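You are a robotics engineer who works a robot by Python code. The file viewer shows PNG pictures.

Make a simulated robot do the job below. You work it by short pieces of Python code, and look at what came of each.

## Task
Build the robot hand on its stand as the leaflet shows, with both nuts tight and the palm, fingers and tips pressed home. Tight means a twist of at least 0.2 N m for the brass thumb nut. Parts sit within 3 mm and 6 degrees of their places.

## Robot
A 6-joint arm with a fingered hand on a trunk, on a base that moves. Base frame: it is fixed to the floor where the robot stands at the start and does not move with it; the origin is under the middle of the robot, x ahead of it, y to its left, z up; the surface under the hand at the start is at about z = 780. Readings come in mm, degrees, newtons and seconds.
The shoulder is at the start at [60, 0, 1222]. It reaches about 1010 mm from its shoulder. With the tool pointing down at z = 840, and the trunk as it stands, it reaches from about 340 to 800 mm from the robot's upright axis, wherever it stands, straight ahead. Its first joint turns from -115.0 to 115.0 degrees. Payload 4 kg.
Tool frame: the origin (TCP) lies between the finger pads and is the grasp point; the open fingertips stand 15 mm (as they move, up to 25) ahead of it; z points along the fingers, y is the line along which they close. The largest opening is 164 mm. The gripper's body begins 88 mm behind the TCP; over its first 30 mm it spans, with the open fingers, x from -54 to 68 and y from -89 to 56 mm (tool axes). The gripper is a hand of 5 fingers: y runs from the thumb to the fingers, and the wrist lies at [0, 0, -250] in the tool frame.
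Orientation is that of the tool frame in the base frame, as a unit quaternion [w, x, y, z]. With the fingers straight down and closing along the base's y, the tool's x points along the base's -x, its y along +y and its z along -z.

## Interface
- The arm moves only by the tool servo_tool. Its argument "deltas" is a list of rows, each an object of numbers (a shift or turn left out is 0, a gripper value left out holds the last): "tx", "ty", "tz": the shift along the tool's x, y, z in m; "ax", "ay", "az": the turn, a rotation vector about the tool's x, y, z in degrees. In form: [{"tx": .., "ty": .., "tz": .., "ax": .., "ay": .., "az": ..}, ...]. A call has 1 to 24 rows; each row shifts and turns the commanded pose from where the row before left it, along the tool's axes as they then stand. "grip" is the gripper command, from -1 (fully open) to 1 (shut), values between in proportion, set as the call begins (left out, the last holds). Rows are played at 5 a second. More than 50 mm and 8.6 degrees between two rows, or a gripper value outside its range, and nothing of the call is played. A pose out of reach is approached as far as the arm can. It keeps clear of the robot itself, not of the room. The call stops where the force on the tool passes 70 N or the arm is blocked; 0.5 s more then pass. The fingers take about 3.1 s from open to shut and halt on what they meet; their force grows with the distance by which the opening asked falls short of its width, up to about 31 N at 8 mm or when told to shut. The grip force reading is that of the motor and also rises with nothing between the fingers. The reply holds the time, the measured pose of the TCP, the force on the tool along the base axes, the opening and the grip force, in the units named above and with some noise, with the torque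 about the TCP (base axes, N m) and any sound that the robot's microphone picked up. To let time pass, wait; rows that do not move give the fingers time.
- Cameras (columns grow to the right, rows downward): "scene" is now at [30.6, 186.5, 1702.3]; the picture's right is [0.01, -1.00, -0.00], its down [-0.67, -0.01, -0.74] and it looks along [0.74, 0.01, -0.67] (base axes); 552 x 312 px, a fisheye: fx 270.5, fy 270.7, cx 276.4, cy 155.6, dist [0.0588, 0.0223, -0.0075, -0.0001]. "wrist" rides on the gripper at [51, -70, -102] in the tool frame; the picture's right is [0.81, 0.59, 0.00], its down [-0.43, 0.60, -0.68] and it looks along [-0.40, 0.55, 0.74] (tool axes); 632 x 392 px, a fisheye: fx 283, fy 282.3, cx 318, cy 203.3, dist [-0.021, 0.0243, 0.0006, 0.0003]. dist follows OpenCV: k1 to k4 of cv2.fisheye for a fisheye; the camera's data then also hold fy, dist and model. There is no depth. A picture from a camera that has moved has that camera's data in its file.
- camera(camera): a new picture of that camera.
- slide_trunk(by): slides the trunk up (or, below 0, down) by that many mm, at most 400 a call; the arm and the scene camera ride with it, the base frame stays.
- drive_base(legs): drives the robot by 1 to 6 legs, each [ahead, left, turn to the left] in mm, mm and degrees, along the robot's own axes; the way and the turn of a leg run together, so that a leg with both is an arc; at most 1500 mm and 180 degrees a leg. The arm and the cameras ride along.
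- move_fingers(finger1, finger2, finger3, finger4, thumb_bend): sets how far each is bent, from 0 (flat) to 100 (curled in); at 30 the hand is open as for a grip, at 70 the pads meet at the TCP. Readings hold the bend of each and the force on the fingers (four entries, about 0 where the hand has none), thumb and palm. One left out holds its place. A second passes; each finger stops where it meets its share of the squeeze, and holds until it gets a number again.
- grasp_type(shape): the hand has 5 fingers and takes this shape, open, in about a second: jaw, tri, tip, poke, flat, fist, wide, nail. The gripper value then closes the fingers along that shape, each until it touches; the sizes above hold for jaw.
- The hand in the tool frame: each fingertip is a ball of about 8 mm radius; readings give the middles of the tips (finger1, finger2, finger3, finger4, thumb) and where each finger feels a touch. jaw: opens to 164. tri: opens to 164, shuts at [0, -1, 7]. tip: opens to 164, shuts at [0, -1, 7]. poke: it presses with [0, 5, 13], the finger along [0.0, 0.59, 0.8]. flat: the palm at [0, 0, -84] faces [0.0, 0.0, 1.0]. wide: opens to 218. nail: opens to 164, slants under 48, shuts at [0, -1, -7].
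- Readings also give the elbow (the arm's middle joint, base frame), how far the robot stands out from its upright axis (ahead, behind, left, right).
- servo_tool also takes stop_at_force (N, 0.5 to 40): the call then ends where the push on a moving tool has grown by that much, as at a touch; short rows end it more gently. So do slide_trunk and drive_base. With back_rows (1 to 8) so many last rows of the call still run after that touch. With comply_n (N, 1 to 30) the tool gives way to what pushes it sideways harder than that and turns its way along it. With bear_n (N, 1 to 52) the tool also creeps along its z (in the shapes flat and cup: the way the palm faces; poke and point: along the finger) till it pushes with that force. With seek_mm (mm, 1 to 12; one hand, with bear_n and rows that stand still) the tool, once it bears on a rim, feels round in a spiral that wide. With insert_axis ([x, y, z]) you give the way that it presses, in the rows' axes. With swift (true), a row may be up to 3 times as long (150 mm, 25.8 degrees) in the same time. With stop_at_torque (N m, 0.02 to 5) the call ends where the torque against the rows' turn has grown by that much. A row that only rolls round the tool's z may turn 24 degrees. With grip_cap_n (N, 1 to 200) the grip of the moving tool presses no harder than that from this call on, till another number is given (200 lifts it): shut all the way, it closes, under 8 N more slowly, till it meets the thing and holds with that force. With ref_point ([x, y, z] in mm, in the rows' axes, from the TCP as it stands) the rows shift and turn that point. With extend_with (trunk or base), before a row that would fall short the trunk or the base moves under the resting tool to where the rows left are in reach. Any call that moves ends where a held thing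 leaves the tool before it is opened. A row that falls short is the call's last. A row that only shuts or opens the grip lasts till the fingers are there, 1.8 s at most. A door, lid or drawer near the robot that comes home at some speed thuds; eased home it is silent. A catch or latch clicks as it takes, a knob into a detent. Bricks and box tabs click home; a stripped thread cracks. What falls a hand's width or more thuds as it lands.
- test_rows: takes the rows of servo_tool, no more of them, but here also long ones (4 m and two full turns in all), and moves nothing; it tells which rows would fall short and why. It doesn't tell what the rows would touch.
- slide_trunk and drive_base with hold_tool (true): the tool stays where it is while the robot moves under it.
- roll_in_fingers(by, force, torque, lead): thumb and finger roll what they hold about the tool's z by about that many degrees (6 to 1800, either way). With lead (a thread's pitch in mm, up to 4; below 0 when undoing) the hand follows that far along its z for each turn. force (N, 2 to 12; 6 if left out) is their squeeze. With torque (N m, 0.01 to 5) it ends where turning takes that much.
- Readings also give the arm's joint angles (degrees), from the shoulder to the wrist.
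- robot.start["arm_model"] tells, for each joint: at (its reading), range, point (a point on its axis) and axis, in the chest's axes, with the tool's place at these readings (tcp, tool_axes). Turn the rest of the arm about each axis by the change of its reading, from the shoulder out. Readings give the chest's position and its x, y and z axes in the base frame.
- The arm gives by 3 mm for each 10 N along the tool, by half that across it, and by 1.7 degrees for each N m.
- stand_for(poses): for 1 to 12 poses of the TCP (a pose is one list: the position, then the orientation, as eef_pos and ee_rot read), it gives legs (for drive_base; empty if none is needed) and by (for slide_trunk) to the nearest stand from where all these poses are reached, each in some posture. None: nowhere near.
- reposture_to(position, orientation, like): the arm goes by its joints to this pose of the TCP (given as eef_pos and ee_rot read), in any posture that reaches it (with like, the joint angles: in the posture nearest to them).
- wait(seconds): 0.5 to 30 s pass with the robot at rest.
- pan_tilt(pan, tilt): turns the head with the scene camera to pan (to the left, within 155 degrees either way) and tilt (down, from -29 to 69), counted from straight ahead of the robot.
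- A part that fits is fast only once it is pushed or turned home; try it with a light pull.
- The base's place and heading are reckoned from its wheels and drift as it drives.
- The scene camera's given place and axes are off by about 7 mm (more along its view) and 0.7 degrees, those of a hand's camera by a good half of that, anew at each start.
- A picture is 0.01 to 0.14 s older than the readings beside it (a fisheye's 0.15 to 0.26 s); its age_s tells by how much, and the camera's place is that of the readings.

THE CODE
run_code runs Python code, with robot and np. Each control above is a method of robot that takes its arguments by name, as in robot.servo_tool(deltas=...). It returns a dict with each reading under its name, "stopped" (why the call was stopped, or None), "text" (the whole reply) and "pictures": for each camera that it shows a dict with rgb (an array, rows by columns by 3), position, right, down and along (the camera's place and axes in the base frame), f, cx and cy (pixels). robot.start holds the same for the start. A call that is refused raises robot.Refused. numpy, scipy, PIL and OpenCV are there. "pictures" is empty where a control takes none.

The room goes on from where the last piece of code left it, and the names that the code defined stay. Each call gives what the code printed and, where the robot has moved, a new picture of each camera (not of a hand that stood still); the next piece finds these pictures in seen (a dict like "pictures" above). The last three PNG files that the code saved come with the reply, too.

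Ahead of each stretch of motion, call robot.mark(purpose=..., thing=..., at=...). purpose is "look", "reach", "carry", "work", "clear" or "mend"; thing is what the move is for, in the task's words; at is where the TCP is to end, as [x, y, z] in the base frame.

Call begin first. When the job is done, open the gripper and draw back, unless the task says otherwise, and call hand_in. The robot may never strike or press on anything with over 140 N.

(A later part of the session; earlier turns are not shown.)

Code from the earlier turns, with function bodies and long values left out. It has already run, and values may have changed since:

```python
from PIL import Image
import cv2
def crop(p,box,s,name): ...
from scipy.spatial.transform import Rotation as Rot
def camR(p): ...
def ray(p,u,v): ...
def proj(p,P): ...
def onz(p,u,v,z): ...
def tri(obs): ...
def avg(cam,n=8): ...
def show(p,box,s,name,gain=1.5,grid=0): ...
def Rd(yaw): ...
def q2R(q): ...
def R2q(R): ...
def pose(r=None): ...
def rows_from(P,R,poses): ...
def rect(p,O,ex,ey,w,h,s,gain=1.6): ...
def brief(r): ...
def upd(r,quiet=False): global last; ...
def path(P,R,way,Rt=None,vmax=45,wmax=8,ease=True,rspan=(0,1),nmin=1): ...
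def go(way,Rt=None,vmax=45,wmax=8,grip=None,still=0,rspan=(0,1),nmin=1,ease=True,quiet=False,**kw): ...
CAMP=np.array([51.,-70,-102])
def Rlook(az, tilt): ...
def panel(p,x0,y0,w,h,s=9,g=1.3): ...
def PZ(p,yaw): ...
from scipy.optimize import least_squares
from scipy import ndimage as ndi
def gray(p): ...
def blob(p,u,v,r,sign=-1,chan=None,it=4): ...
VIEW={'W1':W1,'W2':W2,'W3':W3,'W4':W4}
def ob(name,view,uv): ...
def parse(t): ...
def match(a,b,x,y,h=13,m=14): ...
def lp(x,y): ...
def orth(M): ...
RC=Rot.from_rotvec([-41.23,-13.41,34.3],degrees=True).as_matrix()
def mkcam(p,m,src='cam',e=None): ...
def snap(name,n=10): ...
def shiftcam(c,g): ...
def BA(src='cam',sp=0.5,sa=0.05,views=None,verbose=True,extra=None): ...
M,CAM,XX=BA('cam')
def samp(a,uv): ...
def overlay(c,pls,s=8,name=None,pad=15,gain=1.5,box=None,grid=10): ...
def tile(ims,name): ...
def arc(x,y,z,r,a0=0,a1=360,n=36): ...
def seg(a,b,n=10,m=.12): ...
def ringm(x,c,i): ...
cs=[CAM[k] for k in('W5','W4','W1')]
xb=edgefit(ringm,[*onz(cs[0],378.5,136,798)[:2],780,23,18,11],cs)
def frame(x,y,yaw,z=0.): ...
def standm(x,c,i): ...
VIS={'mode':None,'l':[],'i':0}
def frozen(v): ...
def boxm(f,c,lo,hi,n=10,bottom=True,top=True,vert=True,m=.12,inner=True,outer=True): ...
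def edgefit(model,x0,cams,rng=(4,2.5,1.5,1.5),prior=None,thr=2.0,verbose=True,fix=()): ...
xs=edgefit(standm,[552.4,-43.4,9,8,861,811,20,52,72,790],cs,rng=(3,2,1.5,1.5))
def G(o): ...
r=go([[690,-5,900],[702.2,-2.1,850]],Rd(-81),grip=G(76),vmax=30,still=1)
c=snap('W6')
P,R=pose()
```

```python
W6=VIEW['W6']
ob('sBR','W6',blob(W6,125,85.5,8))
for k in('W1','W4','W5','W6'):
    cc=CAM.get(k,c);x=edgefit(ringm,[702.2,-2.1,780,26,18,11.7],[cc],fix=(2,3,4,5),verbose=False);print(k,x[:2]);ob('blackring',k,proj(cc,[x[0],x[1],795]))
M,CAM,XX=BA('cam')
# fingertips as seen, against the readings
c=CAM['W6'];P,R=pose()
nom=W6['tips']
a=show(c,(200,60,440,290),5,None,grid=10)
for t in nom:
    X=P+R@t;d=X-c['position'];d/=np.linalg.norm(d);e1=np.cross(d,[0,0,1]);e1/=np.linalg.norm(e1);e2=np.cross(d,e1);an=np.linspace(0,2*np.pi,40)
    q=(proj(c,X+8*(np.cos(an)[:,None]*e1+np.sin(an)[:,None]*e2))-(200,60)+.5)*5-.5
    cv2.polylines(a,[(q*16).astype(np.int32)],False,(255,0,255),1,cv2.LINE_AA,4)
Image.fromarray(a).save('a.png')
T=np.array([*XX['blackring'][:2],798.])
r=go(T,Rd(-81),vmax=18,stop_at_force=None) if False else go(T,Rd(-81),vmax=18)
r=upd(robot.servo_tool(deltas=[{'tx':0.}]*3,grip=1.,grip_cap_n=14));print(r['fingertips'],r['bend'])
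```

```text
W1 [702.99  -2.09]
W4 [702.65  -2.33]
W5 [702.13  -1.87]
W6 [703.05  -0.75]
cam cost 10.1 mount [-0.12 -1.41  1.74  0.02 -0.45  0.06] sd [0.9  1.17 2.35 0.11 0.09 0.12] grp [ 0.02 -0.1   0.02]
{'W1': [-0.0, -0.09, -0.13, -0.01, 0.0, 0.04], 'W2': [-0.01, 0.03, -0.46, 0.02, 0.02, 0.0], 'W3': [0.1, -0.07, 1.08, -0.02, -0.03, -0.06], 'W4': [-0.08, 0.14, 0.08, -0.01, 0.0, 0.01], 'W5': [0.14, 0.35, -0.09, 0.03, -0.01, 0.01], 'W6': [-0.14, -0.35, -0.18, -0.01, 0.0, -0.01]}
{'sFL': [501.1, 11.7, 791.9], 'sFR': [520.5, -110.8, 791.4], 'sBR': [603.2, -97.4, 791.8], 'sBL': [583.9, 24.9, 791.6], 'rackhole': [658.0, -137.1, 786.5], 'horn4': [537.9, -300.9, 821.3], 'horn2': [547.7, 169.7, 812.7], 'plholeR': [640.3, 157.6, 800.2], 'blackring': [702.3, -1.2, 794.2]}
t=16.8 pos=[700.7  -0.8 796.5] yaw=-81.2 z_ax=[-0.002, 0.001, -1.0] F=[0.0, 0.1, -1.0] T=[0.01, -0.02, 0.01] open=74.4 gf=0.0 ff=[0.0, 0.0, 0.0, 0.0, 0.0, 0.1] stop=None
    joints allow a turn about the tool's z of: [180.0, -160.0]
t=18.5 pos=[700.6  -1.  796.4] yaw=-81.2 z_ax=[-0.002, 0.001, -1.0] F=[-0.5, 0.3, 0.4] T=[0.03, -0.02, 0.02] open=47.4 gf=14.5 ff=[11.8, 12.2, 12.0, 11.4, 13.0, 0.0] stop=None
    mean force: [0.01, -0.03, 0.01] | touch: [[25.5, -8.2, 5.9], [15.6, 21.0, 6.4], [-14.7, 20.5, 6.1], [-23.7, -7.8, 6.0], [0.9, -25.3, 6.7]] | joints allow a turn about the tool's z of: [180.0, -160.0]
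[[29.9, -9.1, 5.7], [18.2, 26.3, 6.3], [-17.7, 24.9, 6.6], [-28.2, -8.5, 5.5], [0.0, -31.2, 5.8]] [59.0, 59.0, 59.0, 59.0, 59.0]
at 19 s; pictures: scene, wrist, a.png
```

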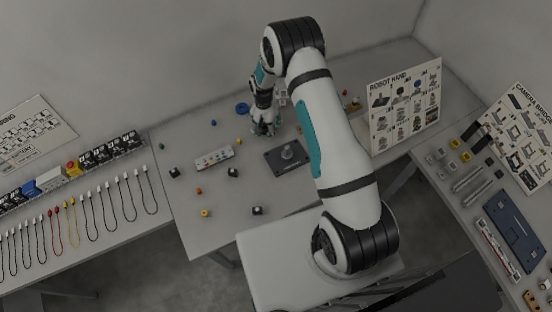

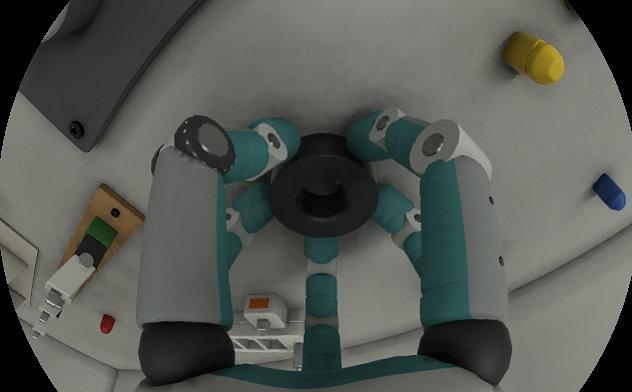

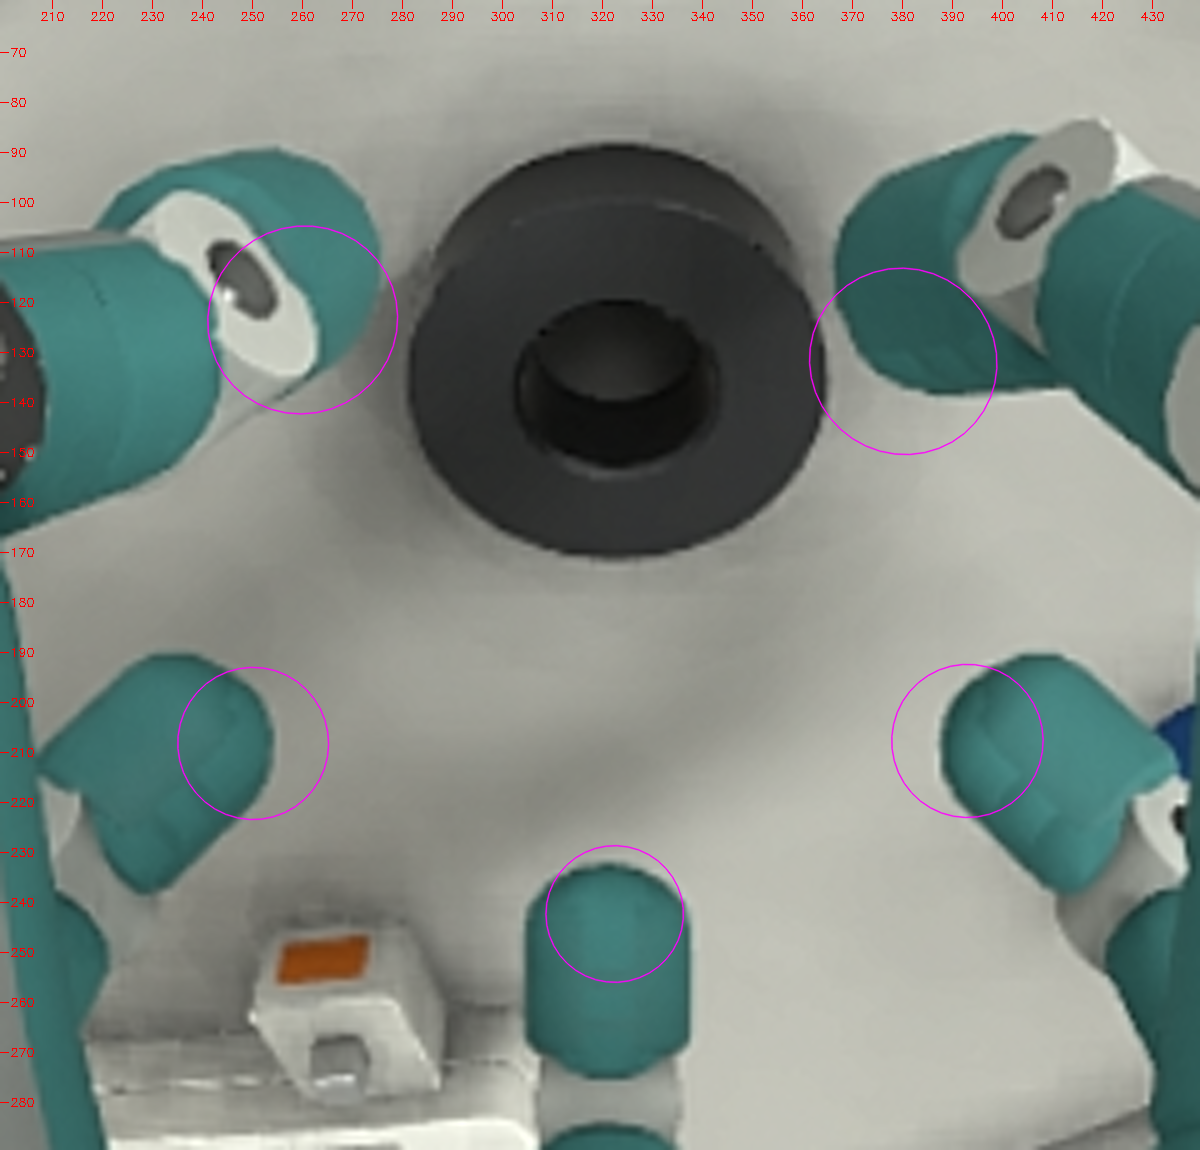

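```python
def toolof(c):
    Rt=camR(c)@RC.T; return c['position']-Rt@CAMP,Rt      # a tool-like frame fixed to the corrected camera
def toolraw(c):
    Rt=c['raw'][1]@RC.T; return c['raw'][0]-Rt@CAMP,Rt
c=snap('W7');W7=VIEW['W7']
ob('sBR','W7',blob(W7,76,129.5,9));ob('rackhole','W7',blob(W7,115.3,212.8,6))
M,CAM,XX=BA('cam');c=CAM['W7']
def ringh(x,c,i):
    az=np.degrees(np.arctan2(x[1]-c['position'][1],x[0]-c['position'][0]))
    return [(arc(x[0],x[1],x[2]+x[4],x[3],az-110,az+110,40),0),(arc(x[0],x[1],x[2],x[3],az+155,az+205,12),0),(arc(x[0],x[1],x[2]+x[4],x[5]),0)]
x=edgefit(ringh,[701,-1,780,26,18,12],[c],fix=(2,))
overlay(c,ringh(x,c,0),8,'a.png')
Pc,Rc=toolof(c);held=Rc.T@(np.array([x[0],x[1],780])-Pc);print('held',held,Pc,pose()[0])
ST=np.mean([XX[k] for k in('sFL','sFR','sBL','sBR')],0);print(ST)
T=np.array([ST[0],ST[1],872.])-Rc@held
robot.mark(purpose='carry',thing='black ring',at=[float(T[0]),float(T[1]),829.])
r=go([[700.6,-1,870],[620,-24,905],T],Rd(-81),vmax=35)
c=snap('W8');print(toolof(c)[0])
```

```text
cam cost 14.2 mount [-0.37 -1.75  2.42  0.03 -0.41  0.01] sd [0.89 1.15 2.41 0.1  0.09 0.12] grp [-0.05  0.12  0.05]
{'W1': [-0.02, -0.08, -0.07, 0.0, -0.0, 0.03], 'W2': [0.09, -0.02, -0.49, 0.02, 0.01, -0.0], 'W3': [0.05, -0.08, 1.05, -0.02, -0.03, -0.06], 'W4': [-0.12, 0.17, 0.04, -0.01, 0.0, 0.01], 'W5': [0.11, 0.62, -0.14, 0.03, -0.01, 0.02], 'W6': [-0.13, 0.14, -0.56, 0.02, 0.0, -0.01], 'W7': [0.02, -0.91, 0.4, -0.02, 0.01, -0.0]}
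{'sFL': [500.6, 11.9, 790.9], 'sFR': [520.2, -110.6, 790.4], 'sBR': [602.9, -97.2, 790.4], 'sBL': [583.5, 25.2, 790.4], 'rackhole': [657.9, -136.8, 785.5], 'horn4': [537.8, -300.9, 820.4], 'horn2': [547.2, 170.2, 811.5], 'plholeR': [639.8, 158.1, 799.1], 'blackring': [702.0, -0.8, 793.1]}
fit [702.64  -1.34 780.    26.34  17.79  11.58] sd [0.23 0.14 0.18 0.38 0.13] n 86 medres px 0.26
held [ 0.65  3.33 14.21] [699.45  -2.37 794.22] [700.6  -1.  796.4]
[551.79 -42.68 790.54]
t=20.6 pos=[548.6 -42.7 887.2] yaw=-81.2 z_ax=[-0.0, 0.003, -1.0] F=[-1.5, 0.2, -0.1] T=[0.04, 0.0, 0.03] open=47.7 gf=14.4 ff=[13.2, 13.1, 11.6, 11.7, 13.7, 0.0] stop=None
    touch: [[24.8, -9.6, 5.7], [15.8, 21.2, 5.7], [-15.8, 21.1, 6.1], [-24.2, -8.5, 5.9], [1.4, -26.7, 5.7]] | joints allow a turn about the tool's z of: [180.0, -160.0]
[548.2  -44.12 884.65]
at 21 s; pictures: scene, wrist, a.png
```

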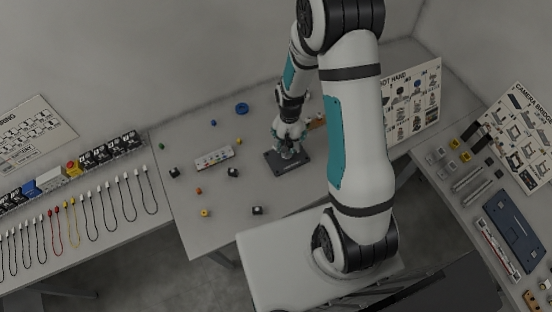

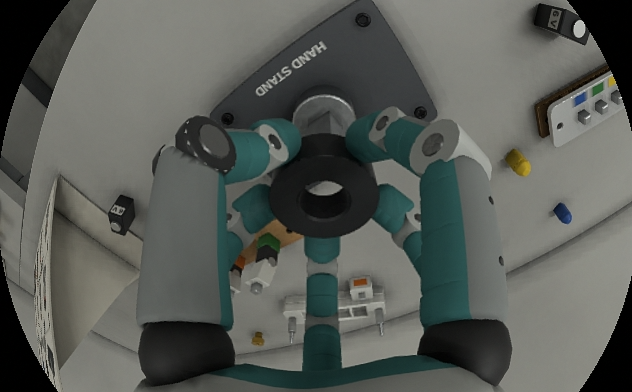

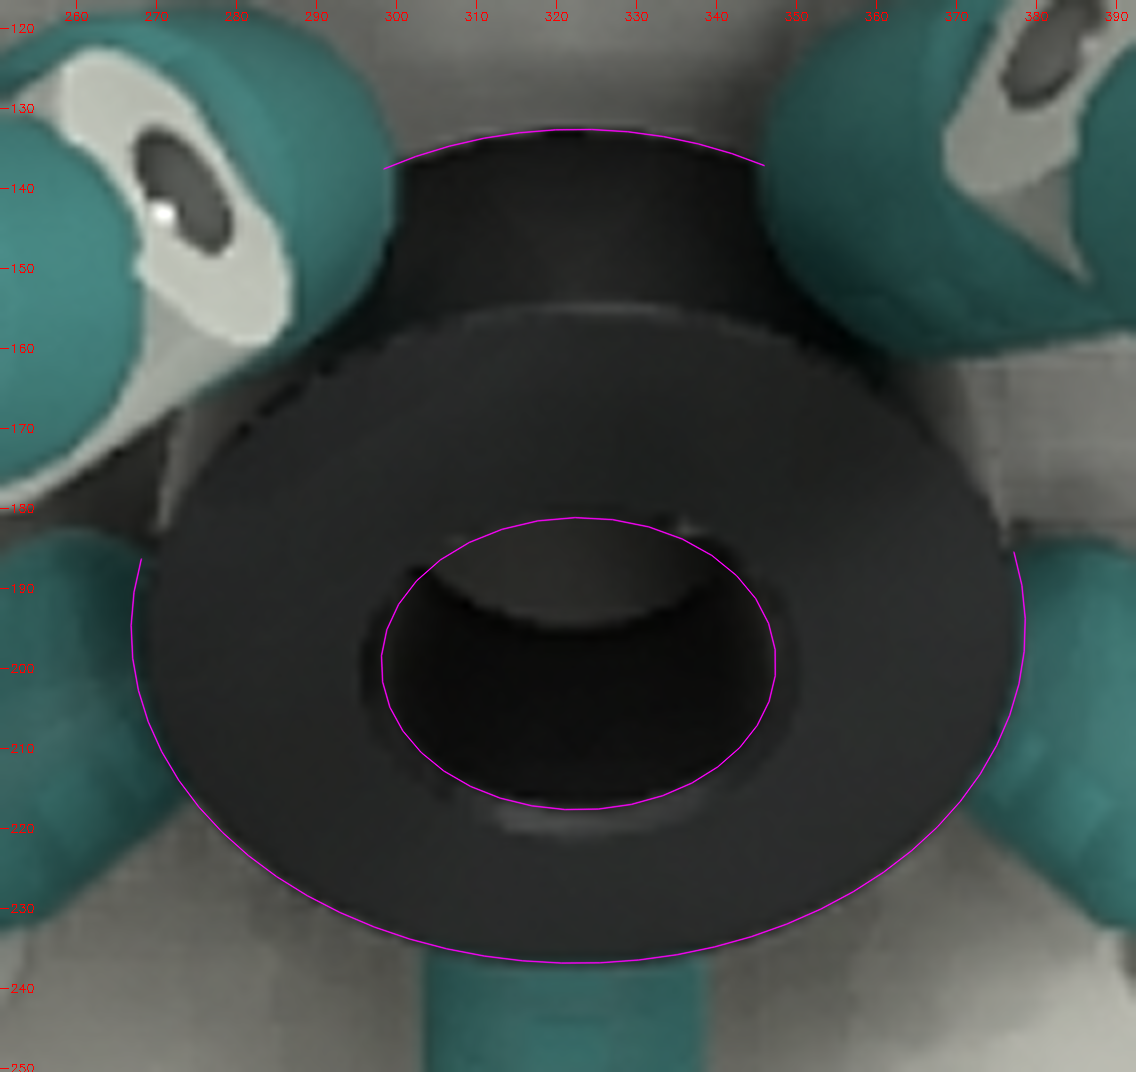

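```python
W8=VIEW['W8']
def addobs(view,items,pred=None):
    p=VIEW[view];c=pred or mkcam(p,M)
    for n,rad,sg in items:
        uv=proj(c,XX[n]);d=np.linalg.norm(XX[n]-c['position']);r=rad/d*283
        b=blob(p,uv[0],uv[1],r+1.5,sg);print(n,uv,np.array(b)-uv,round(r,1));ob(n,view,b)
addobs('W8',[('sFL',5,-1),('sFR',5,-1),('sBL',5,-1),('horn2',6,1),('plholeR',2.8,-1)])
M,CAM,XX=BA('cam');c=CAM['W8'];BA('eef')
for k in('W7','W8'):
    c=CAM[k];Pc,Rc=toolraw(c);z=Pc[2]-16.5
    x=edgefit(ringh,[Pc[0]+1,Pc[1],z,26.1,18,11.6],[c],fix=(3,4,5));print(k,Pc,VIEW[k]['eef'][0],'held',Rc.T@(x[:3]-Pc))
def standh(x,c,i):
    f=frame(x[0],x[1],x[2]);az=np.degrees(np.arctan2(x[1]-c['position'][1],x[0]-c['position'][0]))
    return [(arc(x[0],x[1],x[3],21.8,az+110,az+250,30),0),(seg(f([-8,8,812]),f([-8,8,848])),0),(seg(f([-8,-8,812]),f([-8,-8,835])),0),(seg(f([8,8,812]),f([8,8,835])),0)]
ST=np.mean([XX[k] for k in('sFL','sFR','sBL','sBR')],0);print(ST)
y=edgefit(standh,[ST[0],ST[1],9,811],[c],fix=(2,3),rng=(2,1.5))
overlay(c,ringh(x,c,0)+standh(y,c,0),7,'a.png');
```

```text
sFL [361.47  21.56] [ 0.66 -1.76] 7.1
sFR [226.91 119.82] [ 0.31 -1.22] 6.2
sBL [418.75 113.87] [ 1.  -1.4] 6.2
horn2 [577.66  29.92] [ 1.29 -1.38] 6.6
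plholeR [558.65 126.31] [ 0.72 -0.92] 2.6
cam cost 16.6 mount [-0.04 -1.68  1.63  0.   -0.42  0.07] sd [0.84 1.12 2.28 0.09 0.08 0.11] grp [-0.39  0.58  0.05]
{'W1': [-0.02, -0.04, -0.04, 0.01, -0.0, 0.04], 'W2': [0.0, -0.05, -0.57, 0.01, 0.02, -0.0], 'W3': [0.1, -0.1, 1.07, -0.03, -0.03, -0.06], 'W4': [-0.08, 0.2, 0.06, -0.01, 0.0, 0.01], 'W5': [-0.11, 0.99, -0.09, 0.04, 0.01, 0.02], 'W6': [-0.26, 0.32, -0.58, 0.02, 0.01, -0.01], 'W7': [-0.09, -0.78, 0.38, -0.02, 0.01, -0.0], 'W8': [0.51, -0.43, -0.02, -0.01, -0.02, -0.01]}
{'sFL': [500.4, 12.7, 791.9], 'sFR': [520.0, -109.9, 791.4], 'sBR': [602.7, -96.5, 791.3], 'sBL': [583.3, 25.9, 791.4], 'rackhole': [657.6, -136.2, 786.5], 'horn4': [537.3, -300.2, 821.3], 'horn2': [546.8, 170.5, 813.3], 'plholeR': [639.7, 158.6, 800.2], 'blackring': [701.7, -0.2, 794.2]}
eef cost 18.7 mount [ 0.59 -2.92  2.46 -0.11 -0.37  0.29] sd [0.85 1.14 2.37 0.09 0.08 0.11] grp [-1.18  1.39  0.06]
{'W1': [-0.01, -0.11, 0.12, 0.02, -0.02, 0.04], 'W2': [-0.06, 0.06, -0.22, 0.03, 0.01, 0.01], 'W3': [0.19, -0.18, 0.71, -0.04, -0.03, -0.08], 'W4': [-0.13, 0.24, -0.64, 0.01, 0.03, 0.0], 'W5': [-0.14, 0.58, 0.31, 0.03, 0.0, 0.02], 'W6': [-0.67, 0.11, -0.72, 0.01, 0.02, -0.01], 'W7': [0.05, -0.47, 0.26, -0.01, 0.01, 0.0], 'W8': [0.85, -0.19, 0.11, -0.0, -0.03, -0.01]}
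{'sFL': [498.7, 13.6, 791.5], 'sFR': [517.9, -109.3, 790.7], 'sBR': [600.8, -96.2, 790.9], 'sBL': [581.8, 26.5, 791.0], 'rackhole': [655.5, -136.2, 786.0], 'horn4': [534.8, -299.7, 819.8], 'horn2': [545.9, 171.8, 812.8], 'plholeR': [638.9, 159.3, 800.1], 'blackring': [700.5, -0.2, 793.8]}
fit [702.08  -0.73 781.25  26.1   18.    11.6 ] sd [0.19 0.11 0.22] n 82 medres px 0.25
W7 [701.07  -0.07 795.92] [700.6  -1.  796.4] held [-0.8   0.92 14.67]
fit [551.27 -42.62 872.37  26.1   18.    11.6 ] sd [0.19 0.13 0.23] n 84 medres px 0.3
W8 [549.83 -42.75 886.75] [548.6 -42.7 887.2] held [-0.09  1.45 14.38]
[551.59 -41.97 791.5 ]
fit [551.61 -41.67   9.   811.  ] sd [0.13 0.14] n 42 medres px 0.21
at 21 s; pictures: a.png
```

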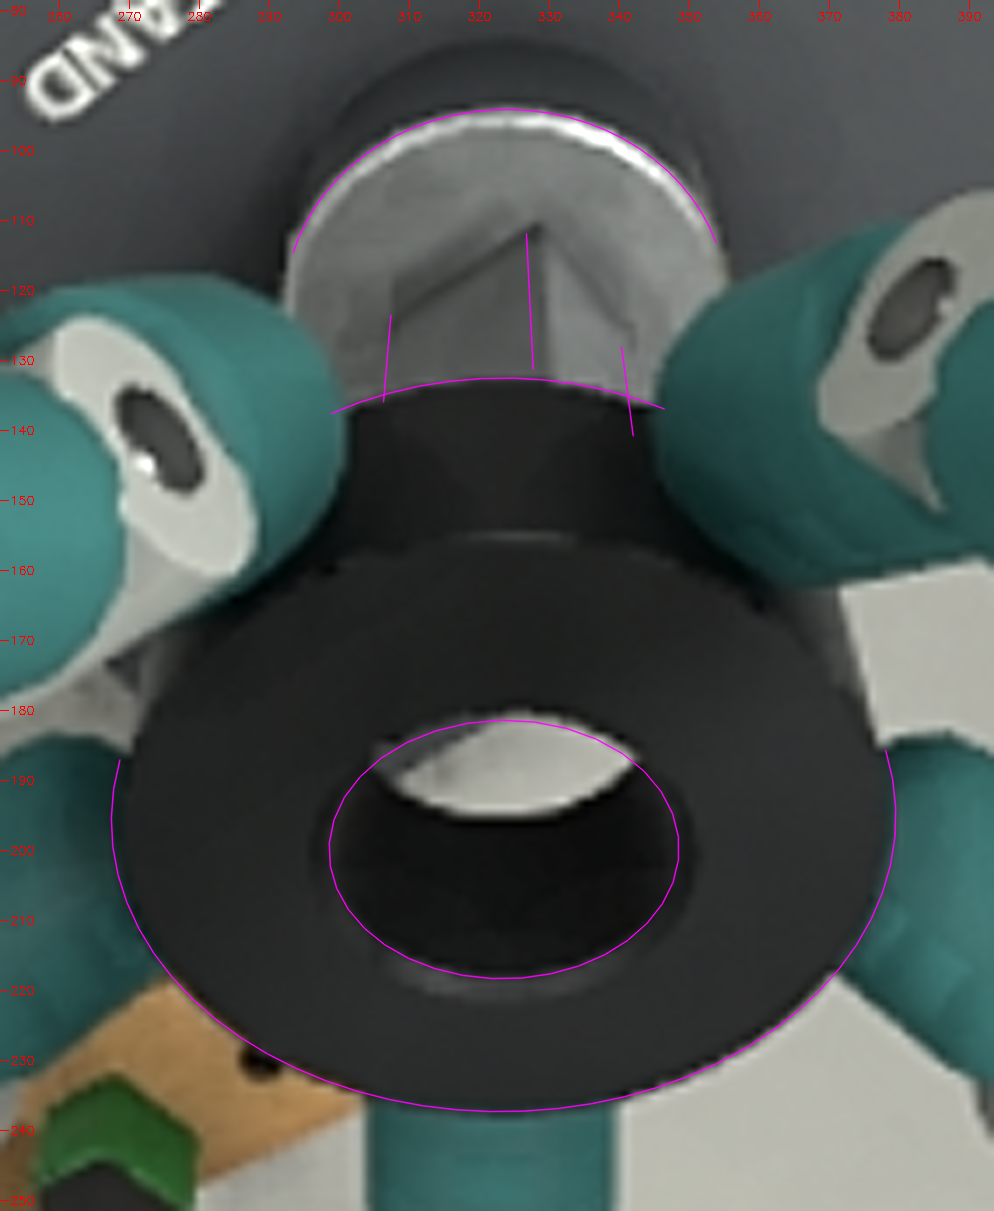

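```python
def rel(ds,rot=None,**kw):
    # list of world-frame steps, optional list of world rotvecs (deg)
    P,R=pose();rows=[]
    for i,d in enumerate(ds):
        t=R.T@np.array(d,float)/1000;row=dict(tx=float(t[0]),ty=float(t[1]),tz=float(t[2]))
        if rot is not None and i<len(rot) and rot[i] is not None:
            a=R.T@np.array(rot[i],float);row.update(ax=float(a[0]),ay=float(a[1]),az=float(a[2]));R=Rot.from_rotvec(rot[i],degrees=True).as_matrix()@R
        rows.append(row)
    return upd(robot.servo_tool(deltas=rows,**kw))
r=rel([[.5,1.0,-5]]+[[0,0,-4]]*3+[[0,0,-5]]*8+[[0,0,-2.5]]*3,stop_at_force=6)
```

```text
t=23.9 pos=[549.7 -41.7 830.1] yaw=-81.2 z_ax=[-0.002, 0.001, -1.0] F=[0.9, 0.2, 0.9] T=[0.02, 0.04, 0.05] open=47.3 gf=14.6 ff=[13.4, 13.2, 11.8, 12.4, 14.1, 0.0] stop=stopped in row 14: the force on the tool changed by as much as was asked; the commanded pose now lies on the row's line, as far along as the tool got
    touch: [[25.2, -7.5, 5.8], [16.4, 21.2, 5.9], [-14.3, 19.9, 5.4], [-22.9, -8.1, 6.0], [0.8, -26.9, 6.3]] | joints allow a turn about the tool's z of: [180.0, -160.0] | stopped in row 14: the force on the tool changed by as much as was asked; the commanded pose now lies on the row's line, as far along as the tool got
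at 24 s; pictures: scene, wrist
```

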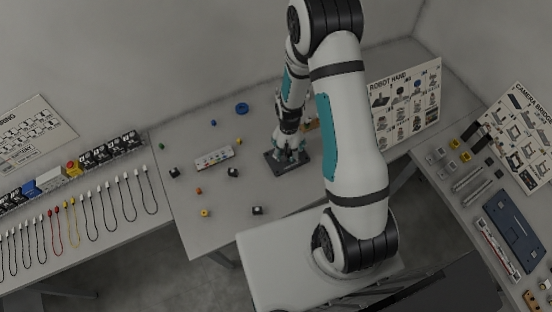

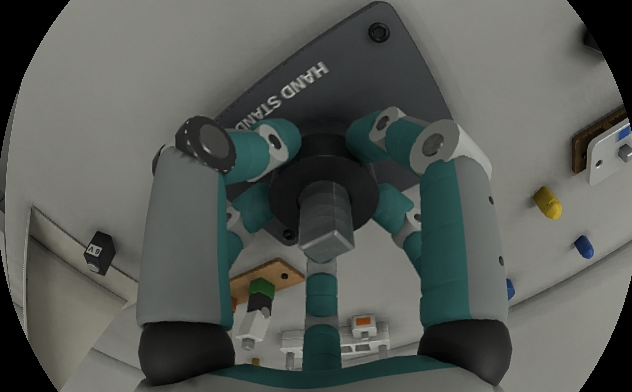

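```python
c=snap('W9');addobs('W9',[('sFL',5,-1),('rackhole',3,-1),('plholeR',2.8,-1)])
robot.mark(purpose='clear',thing='black ring',at=[550,-42,895])
r=upd(robot.servo_tool(deltas=[{'tx':0.}]*2,grip=G(82)))
robot.mark(purpose='reach',thing='blue ring',at=[836.5,62,797])
r=go([[549.7,-41.7,905],[800,48,890],[835.5,62,845]],Rd(-81),vmax=42)
c=snap('W10');print(r['joint angles'],r['fingertips'])
x=edgefit(ringm,[837,62,780,29,14,11.6],[c],fix=(2,));overlay(c,ringm(x,c,0),7,'a.png');print(toolraw(c)[0])
```

```text
sFL [377.47  31.32] [0.23 1.52] 10.0
rackhole [284.25 276.08] [-0.09 -0.42] 3.2
plholeR [599.15 161.95] [-0.7   0.78] 3.0
t=25.7 pos=[549.4 -41.9 830.1] yaw=-81.2 z_ax=[-0.002, 0.001, -1.0] F=[-0.1, 0.5, 0.1] T=[0.03, -0.01, 0.0] open=81.3 gf=0.0 ff=[0.0, 0.0, 0.0, 0.0, 0.0, 0.0] stop=None
    mean force: [0.3, 0.24, 0.51] | joints allow a turn about the tool's z of: [180.0, -160.0]
t=28.6 pos=[836.6  62.4 842.6] yaw=-80.9 z_ax=[-0.001, -0.007, -1.0] F=[0.9, -0.6, -0.4] T=[-0.03, 0.01, 0.0] open=81.4 gf=0.0 ff=[0.0, 0.1, 0.0, 0.0, 0.0, 0.1] stop=None
    joints allow a turn about the tool's z of: [170.0, -170.0]
[-6.6, 72.4, 0.0, 51.9, -0.4, 55.7, -2.3] [[46.7, -15.6, 7.3], [28.9, 40.2, 6.5], [-27.2, 39.1, 5.2], [-46.5, -14.6, 6.0], [0.0, -49.2, 6.4]]
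fit [837.84  63.67 780.    29.63  12.05  12.15] sd [0.32 0.17 0.26 0.74 0.13] n 86 medres px 0.26
[836.    62.18 843.37]
at 29 s; pictures: scene, wrist, a.png
```

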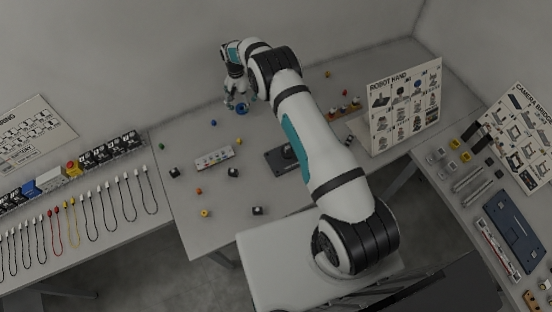

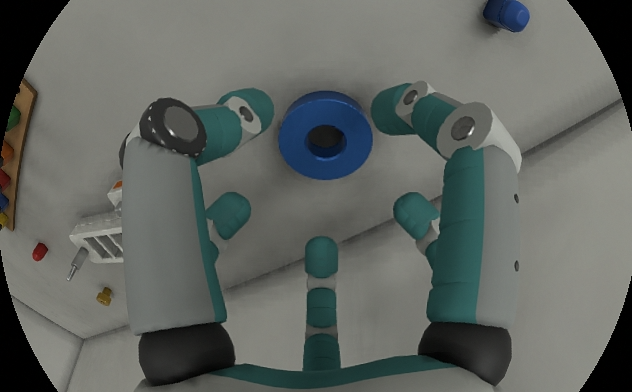

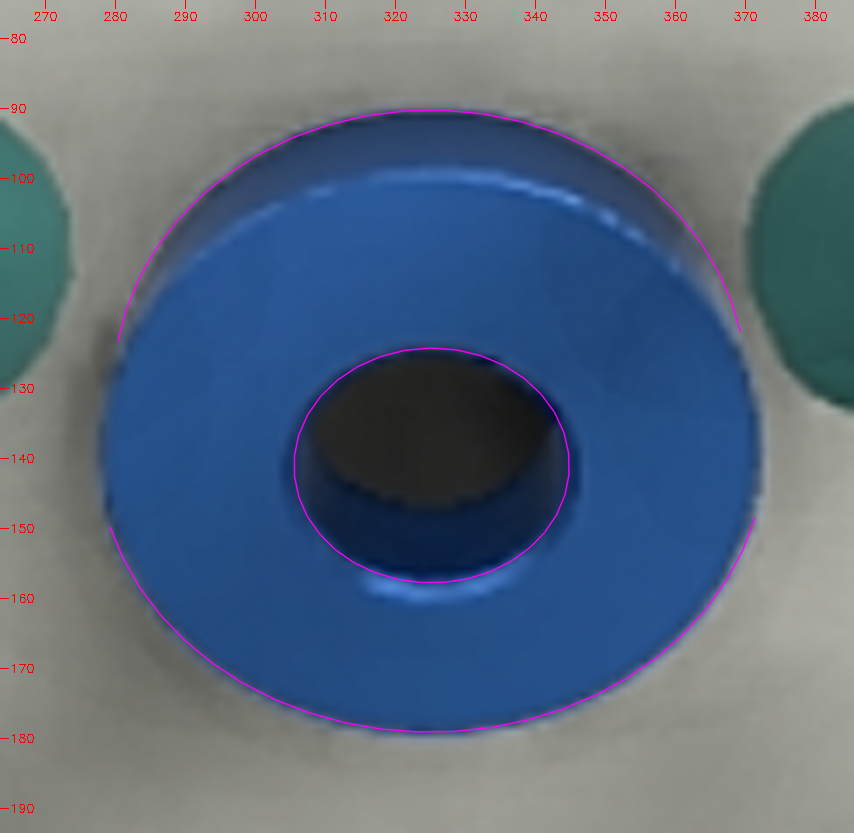

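```python
r=rel([[.3,.7,-12],[.2,.6,-16],[0,0,-13],[0,0,-6.5]],rot=[[.2,0,0],[.2,0,0]]);
r=upd(robot.servo_tool(deltas=[{'tx':0.}]*2,grip=1.,grip_cap_n=14))
c=snap('W11');Pc,Rc=toolraw(c)
x=edgefit(ringh,[Pc[0]+1,Pc[1],780,29,14,11.8],[c],fix=(2,));held=Rc.T@(x[:3]-Pc);print(Pc,held)
xbl=x.copy()
overlay(c,ringh(x,c,0),6,'a.png')
if r['opening']>45:
    P,R=pose();T=np.array([ST[0],ST[1],870.])-Rd(-81)@held
    robot.mark(purpose='carry',thing='blue ring',at=[float(T[0]),float(T[1]),846.])
    r=go([P+[0,0,60],[640,-10,905],T],Rd(-81),vmax=40)
    c=snap('W12')
```

```text
t=29.9 pos=[836.5  63.2 796.9] yaw=-80.8 z_ax=[0.004, 0.002, -1.0] F=[-0.4, 0.1, 1.1] T=[0.0, 0.02, -0.03] open=81.4 gf=0.1 ff=[0.1, 0.1, 0.0, 0.1, 0.0, 0.0] stop=None
    joints allow a turn about the tool's z of: [170.0, -170.0]
t=32.3 pos=[836.1  63.6 796.7] yaw=-80.8 z_ax=[0.003, 0.0, -1.0] F=[0.0, 0.2, 0.9] T=[-0.02, -0.03, 0.01] open=52.0 gf=14.1 ff=[11.8, 12.2, 11.6, 11.9, 13.0, 0.1] stop=None
    mean force: [0.0, -0.11, 0.02] | touch: [[25.9, -8.7, 5.5], [17.0, 24.3, 5.6], [-17.6, 25.2, 6.4], [-27.9, -8.3, 6.0], [-0.1, -27.0, 5.4]] | joints allow a turn about the tool's z of: [170.0, -170.0]
fit [839.87  63.35 780.    29.33  13.82  11.8 ] sd [0.25 0.15 0.22 0.38 0.1 ] n 88 medres px 0.29
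[836.71  64.73 795.94] [-1.89  2.89 15.94]
t=35.8 pos=[548.1 -41.3 886.5] yaw=-80.9 z_ax=[-0.0, 0.006, -1.0] F=[0.4, -0.1, -0.5] T=[-0.01, -0.05, 0.01] open=52.0 gf=14.3 ff=[11.6, 12.5, 12.8, 12.8, 12.7, 0.0] stop=None
    touch: [[25.9, -7.9, 6.3], [16.1, 24.1, 6.3], [-19.1, 25.0, 6.4], [-28.1, -8.4, 6.3], [0.5, -26.6, 6.4]] | joints allow a turn about the tool's z of: [180.0, -160.0]
at 36 s; pictures: scene, wrist, a.png
```

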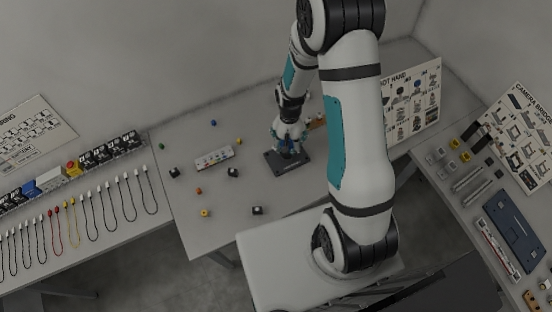

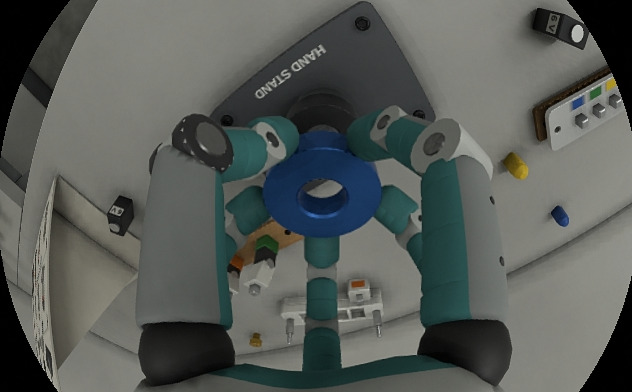

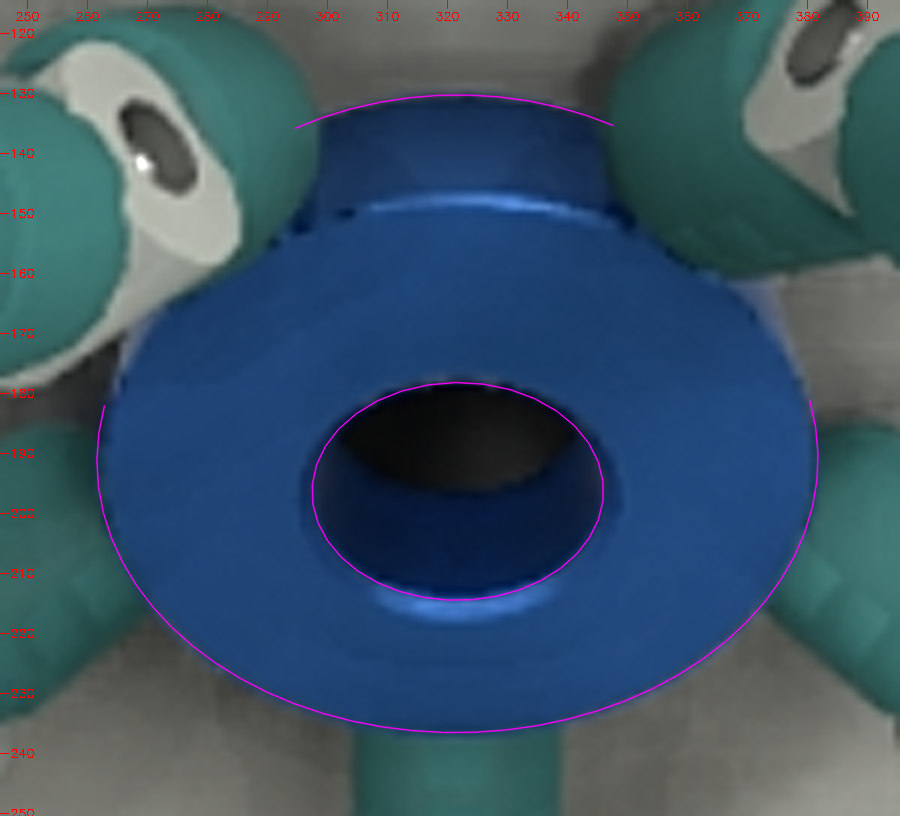

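```python
addobs('W12',[('sFL',5,-1),('sFR',5,-1),('horn2',6,1),('plholeR',2.8,-1),('rackhole',3,-1)])
M,CAM,XX=BA('cam',sp=.7);c=CAM['W12']
ST=np.mean([XX[k] for k in('sFL','sFR','sBL','sBR')],0);print(ST)
Pc,Rc=toolraw(c)
x=edgefit(ringh,[*(Pc+Rc@held),29.1,14,11.8],[c],fix=(3,4,5));print(Pc,Rc.T@(x[:3]-Pc))
x2=edgefit(ringh,[*(Pc+Rc@held),29.3,14,11.8],[c],fix=(2,4,))
# black ring at its place in W9 gives the post's axis too
c9=CAM['W9'];P9,R9=toolraw(c9)
def ringt(x,c,i): return ringh(x,c,i)[:2]
x9=edgefit(ringt,[551.5,-42,813,26.1,18,11.6],[c9],fix=(3,4,5))
def postm(x,c,i): return boxm(frame(x[0],x[1],x[2]),c,(-x[3],-x[3],x[4]-24),(x[3],x[3],x[4]),bottom=False,inner=False)
y=edgefit(postm,[551.6,-42,9,8,860],[c9])
tile([overlay(c,ringh(x,c,0)+[(arc(ST[0],ST[1],831,26),0)],5),overlay(c9,postm(y,c9,0),7)],'a.png')
```

```text
sFL [360.47  23.43] [1.16 0.03] 7.1
sFR [225.9  120.57] [ 0.7 -0. ] 6.2
horn2 [575.73  32.77] [1.37 0.  ] 6.6
plholeR [556.12 128.48] [1.04 0.43] 2.6
rackhole [286.82 231.58] [0.47 0.05] 2.8
cam cost 16.2 mount [ 0.3  -1.74  1.3  -0.04 -0.45  0.08] sd [1.   1.24 2.4  0.09 0.09 0.12] grp [-0.23  0.68  0.03]
{'W1': [-0.04, -0.09, -0.14, 0.0, 0.0, 0.05], 'W2': [0.0, -0.04, -0.64, 0.02, 0.01, -0.0], 'W3': [0.17, -0.16, 1.16, -0.02, -0.01, -0.06], 'W4': [-0.13, 0.3, 0.0, -0.0, 0.0, 0.01], 'W5': [-0.1, 1.26, -0.17, 0.03, 0.0, 0.01], 'W6': [-0.15, 0.32, -0.6, 0.01, -0.0, -0.01], 'W7': [0.04, -1.09, 0.29, -0.01, 0.01, 0.0], 'W8': [0.71, -0.31, 0.13, 0.01, -0.02, -0.01], 'W9': [-0.53, 0.31, 0.62, -0.01, -0.01, 0.04], 'W12': [0.08, -0.42, -0.45, -0.02, 0.01, -0.02]}
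{'sFL': [500.7, 13.0, 792.4], 'sFR': [520.2, -109.5, 791.8], 'sBR': [602.8, -96.2, 791.9], 'sBL': [583.4, 26.3, 792.4], 'rackhole': [657.7, -136.0, 787.0], 'horn4': [537.2, -300.0, 821.8], 'horn2': [546.9, 170.6, 814.1], 'plholeR': [639.9, 158.7, 801.1], 'blackring': [701.7, 0.0, 794.9]}
[551.77 -41.6  792.12]
fit [551.85 -42.63 871.82  29.1   14.    11.8 ] sd [0.2  0.13 0.26] n 83 medres px 0.31
[549.11 -41.23 887.28] [-1.89  2.51 15.45]
fit [552.21 -42.86 871.33  29.28  14.    11.73] sd [0.08 0.09 0.08 0.08] n 84 medres px 0.26
fit [551.45 -41.73 814.93  26.1   18.    11.6 ] sd [0.18 0.12 0.25] n 47 medres px 0.16
fit [552.16 -41.28  18.23   8.12 860.15] sd [28.23 13.64  2.13  2.86 24.71] n 40 medres px 0.27
at 36 s; pictures: a.png
```

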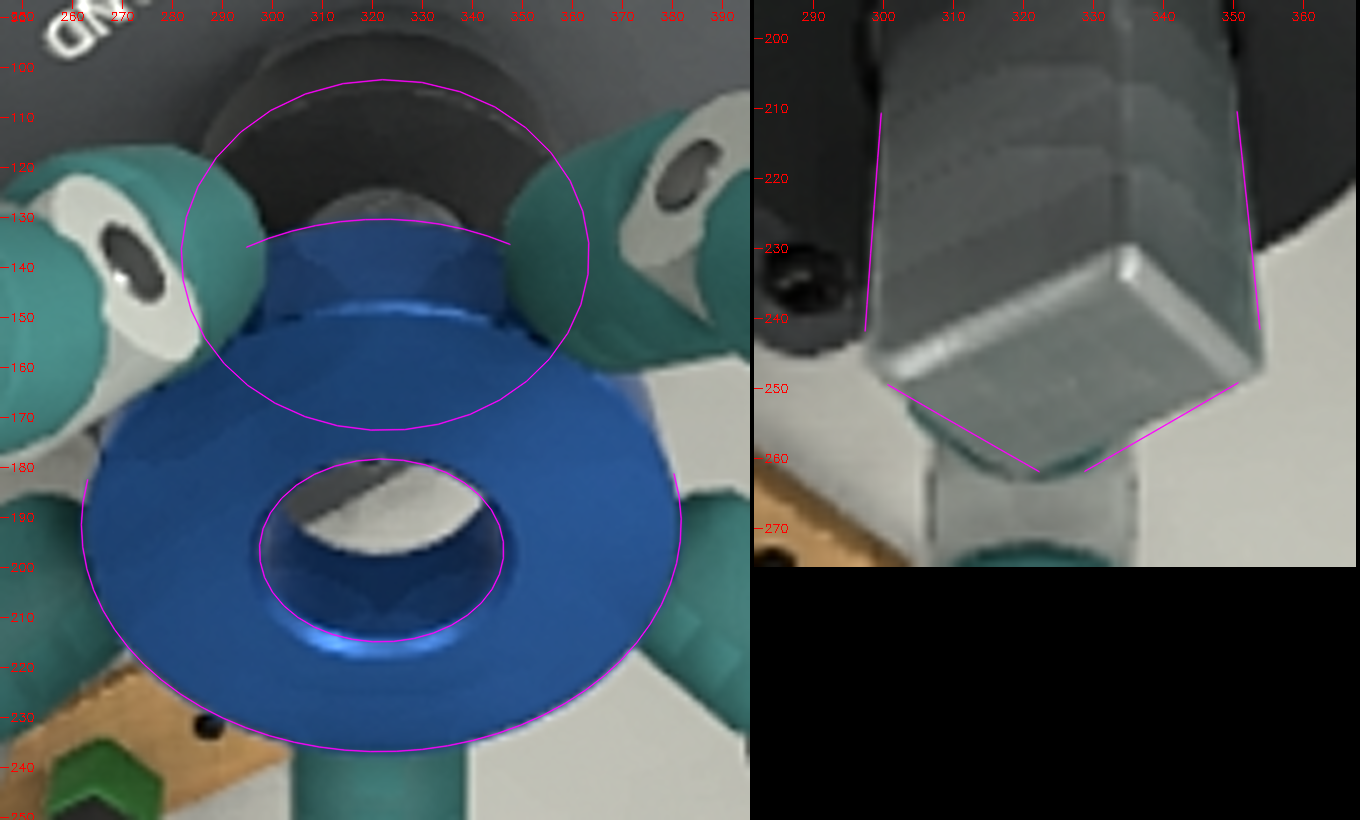

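```python
r=rel([[0,1.1,-5]]+[[0,0,-4]]*3+[[0,0,-5]]*4+[[0,0,-2]]*3,stop_at_force=5)
c=snap('W13')
```

```text
t=38.3 pos=[547.7 -40.2 849.3] yaw=-80.9 z_ax=[-0.0, 0.006, -1.0] F=[0.8, -0.1, -0.3] T=[-0.04, 0.0, 0.0] open=52.1 gf=13.9 ff=[11.7, 13.3, 13.7, 13.4, 12.5, 0.1] stop=stopped in row 10: the force on the tool changed by as much as was asked; the commanded pose now lies on the row's line, as far along as the tool got
    touch: [[26.0, -8.4, 5.6], [17.0, 23.8, 5.9], [-18.8, 23.3, 6.0], [-27.9, -7.9, 6.1], [-0.2, -27.2, 6.0]] | joints allow a turn about the tool's z of: [180.0, -160.0] | stopped in row 10: the force on the tool changed by as much as was asked; the commanded pose now lies on the row's line, as far along as the tool got
at 38 s; pictures: scene, wrist
```

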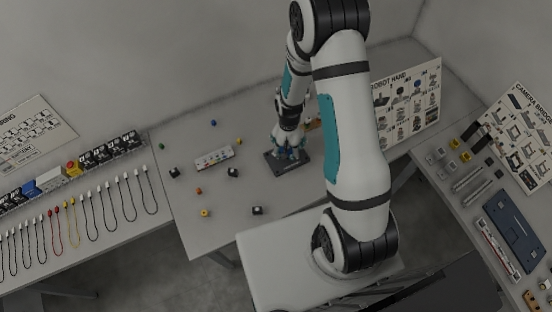

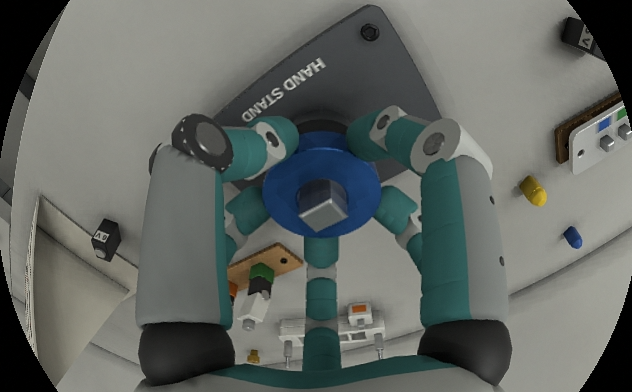

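```python
cs=[CAM[k] for k in('W5','W4','W8')]
tile([show(CAM['W5'],(258,195,368,275),8,None,1.25,10),show(CAM['W4'],(270,228,370,298),8,None,1.25,10)],'a.png')
c10=mkcam(VIEW['W10'],M)
tile([show(CAM['W6'],(210,235,320,340),7,None,1.4,10),show(c10,(55,170,135,290),7,None,1.4,10)],'b.png')
```

```text
at 38 s; pictures: a.png, b.png
```

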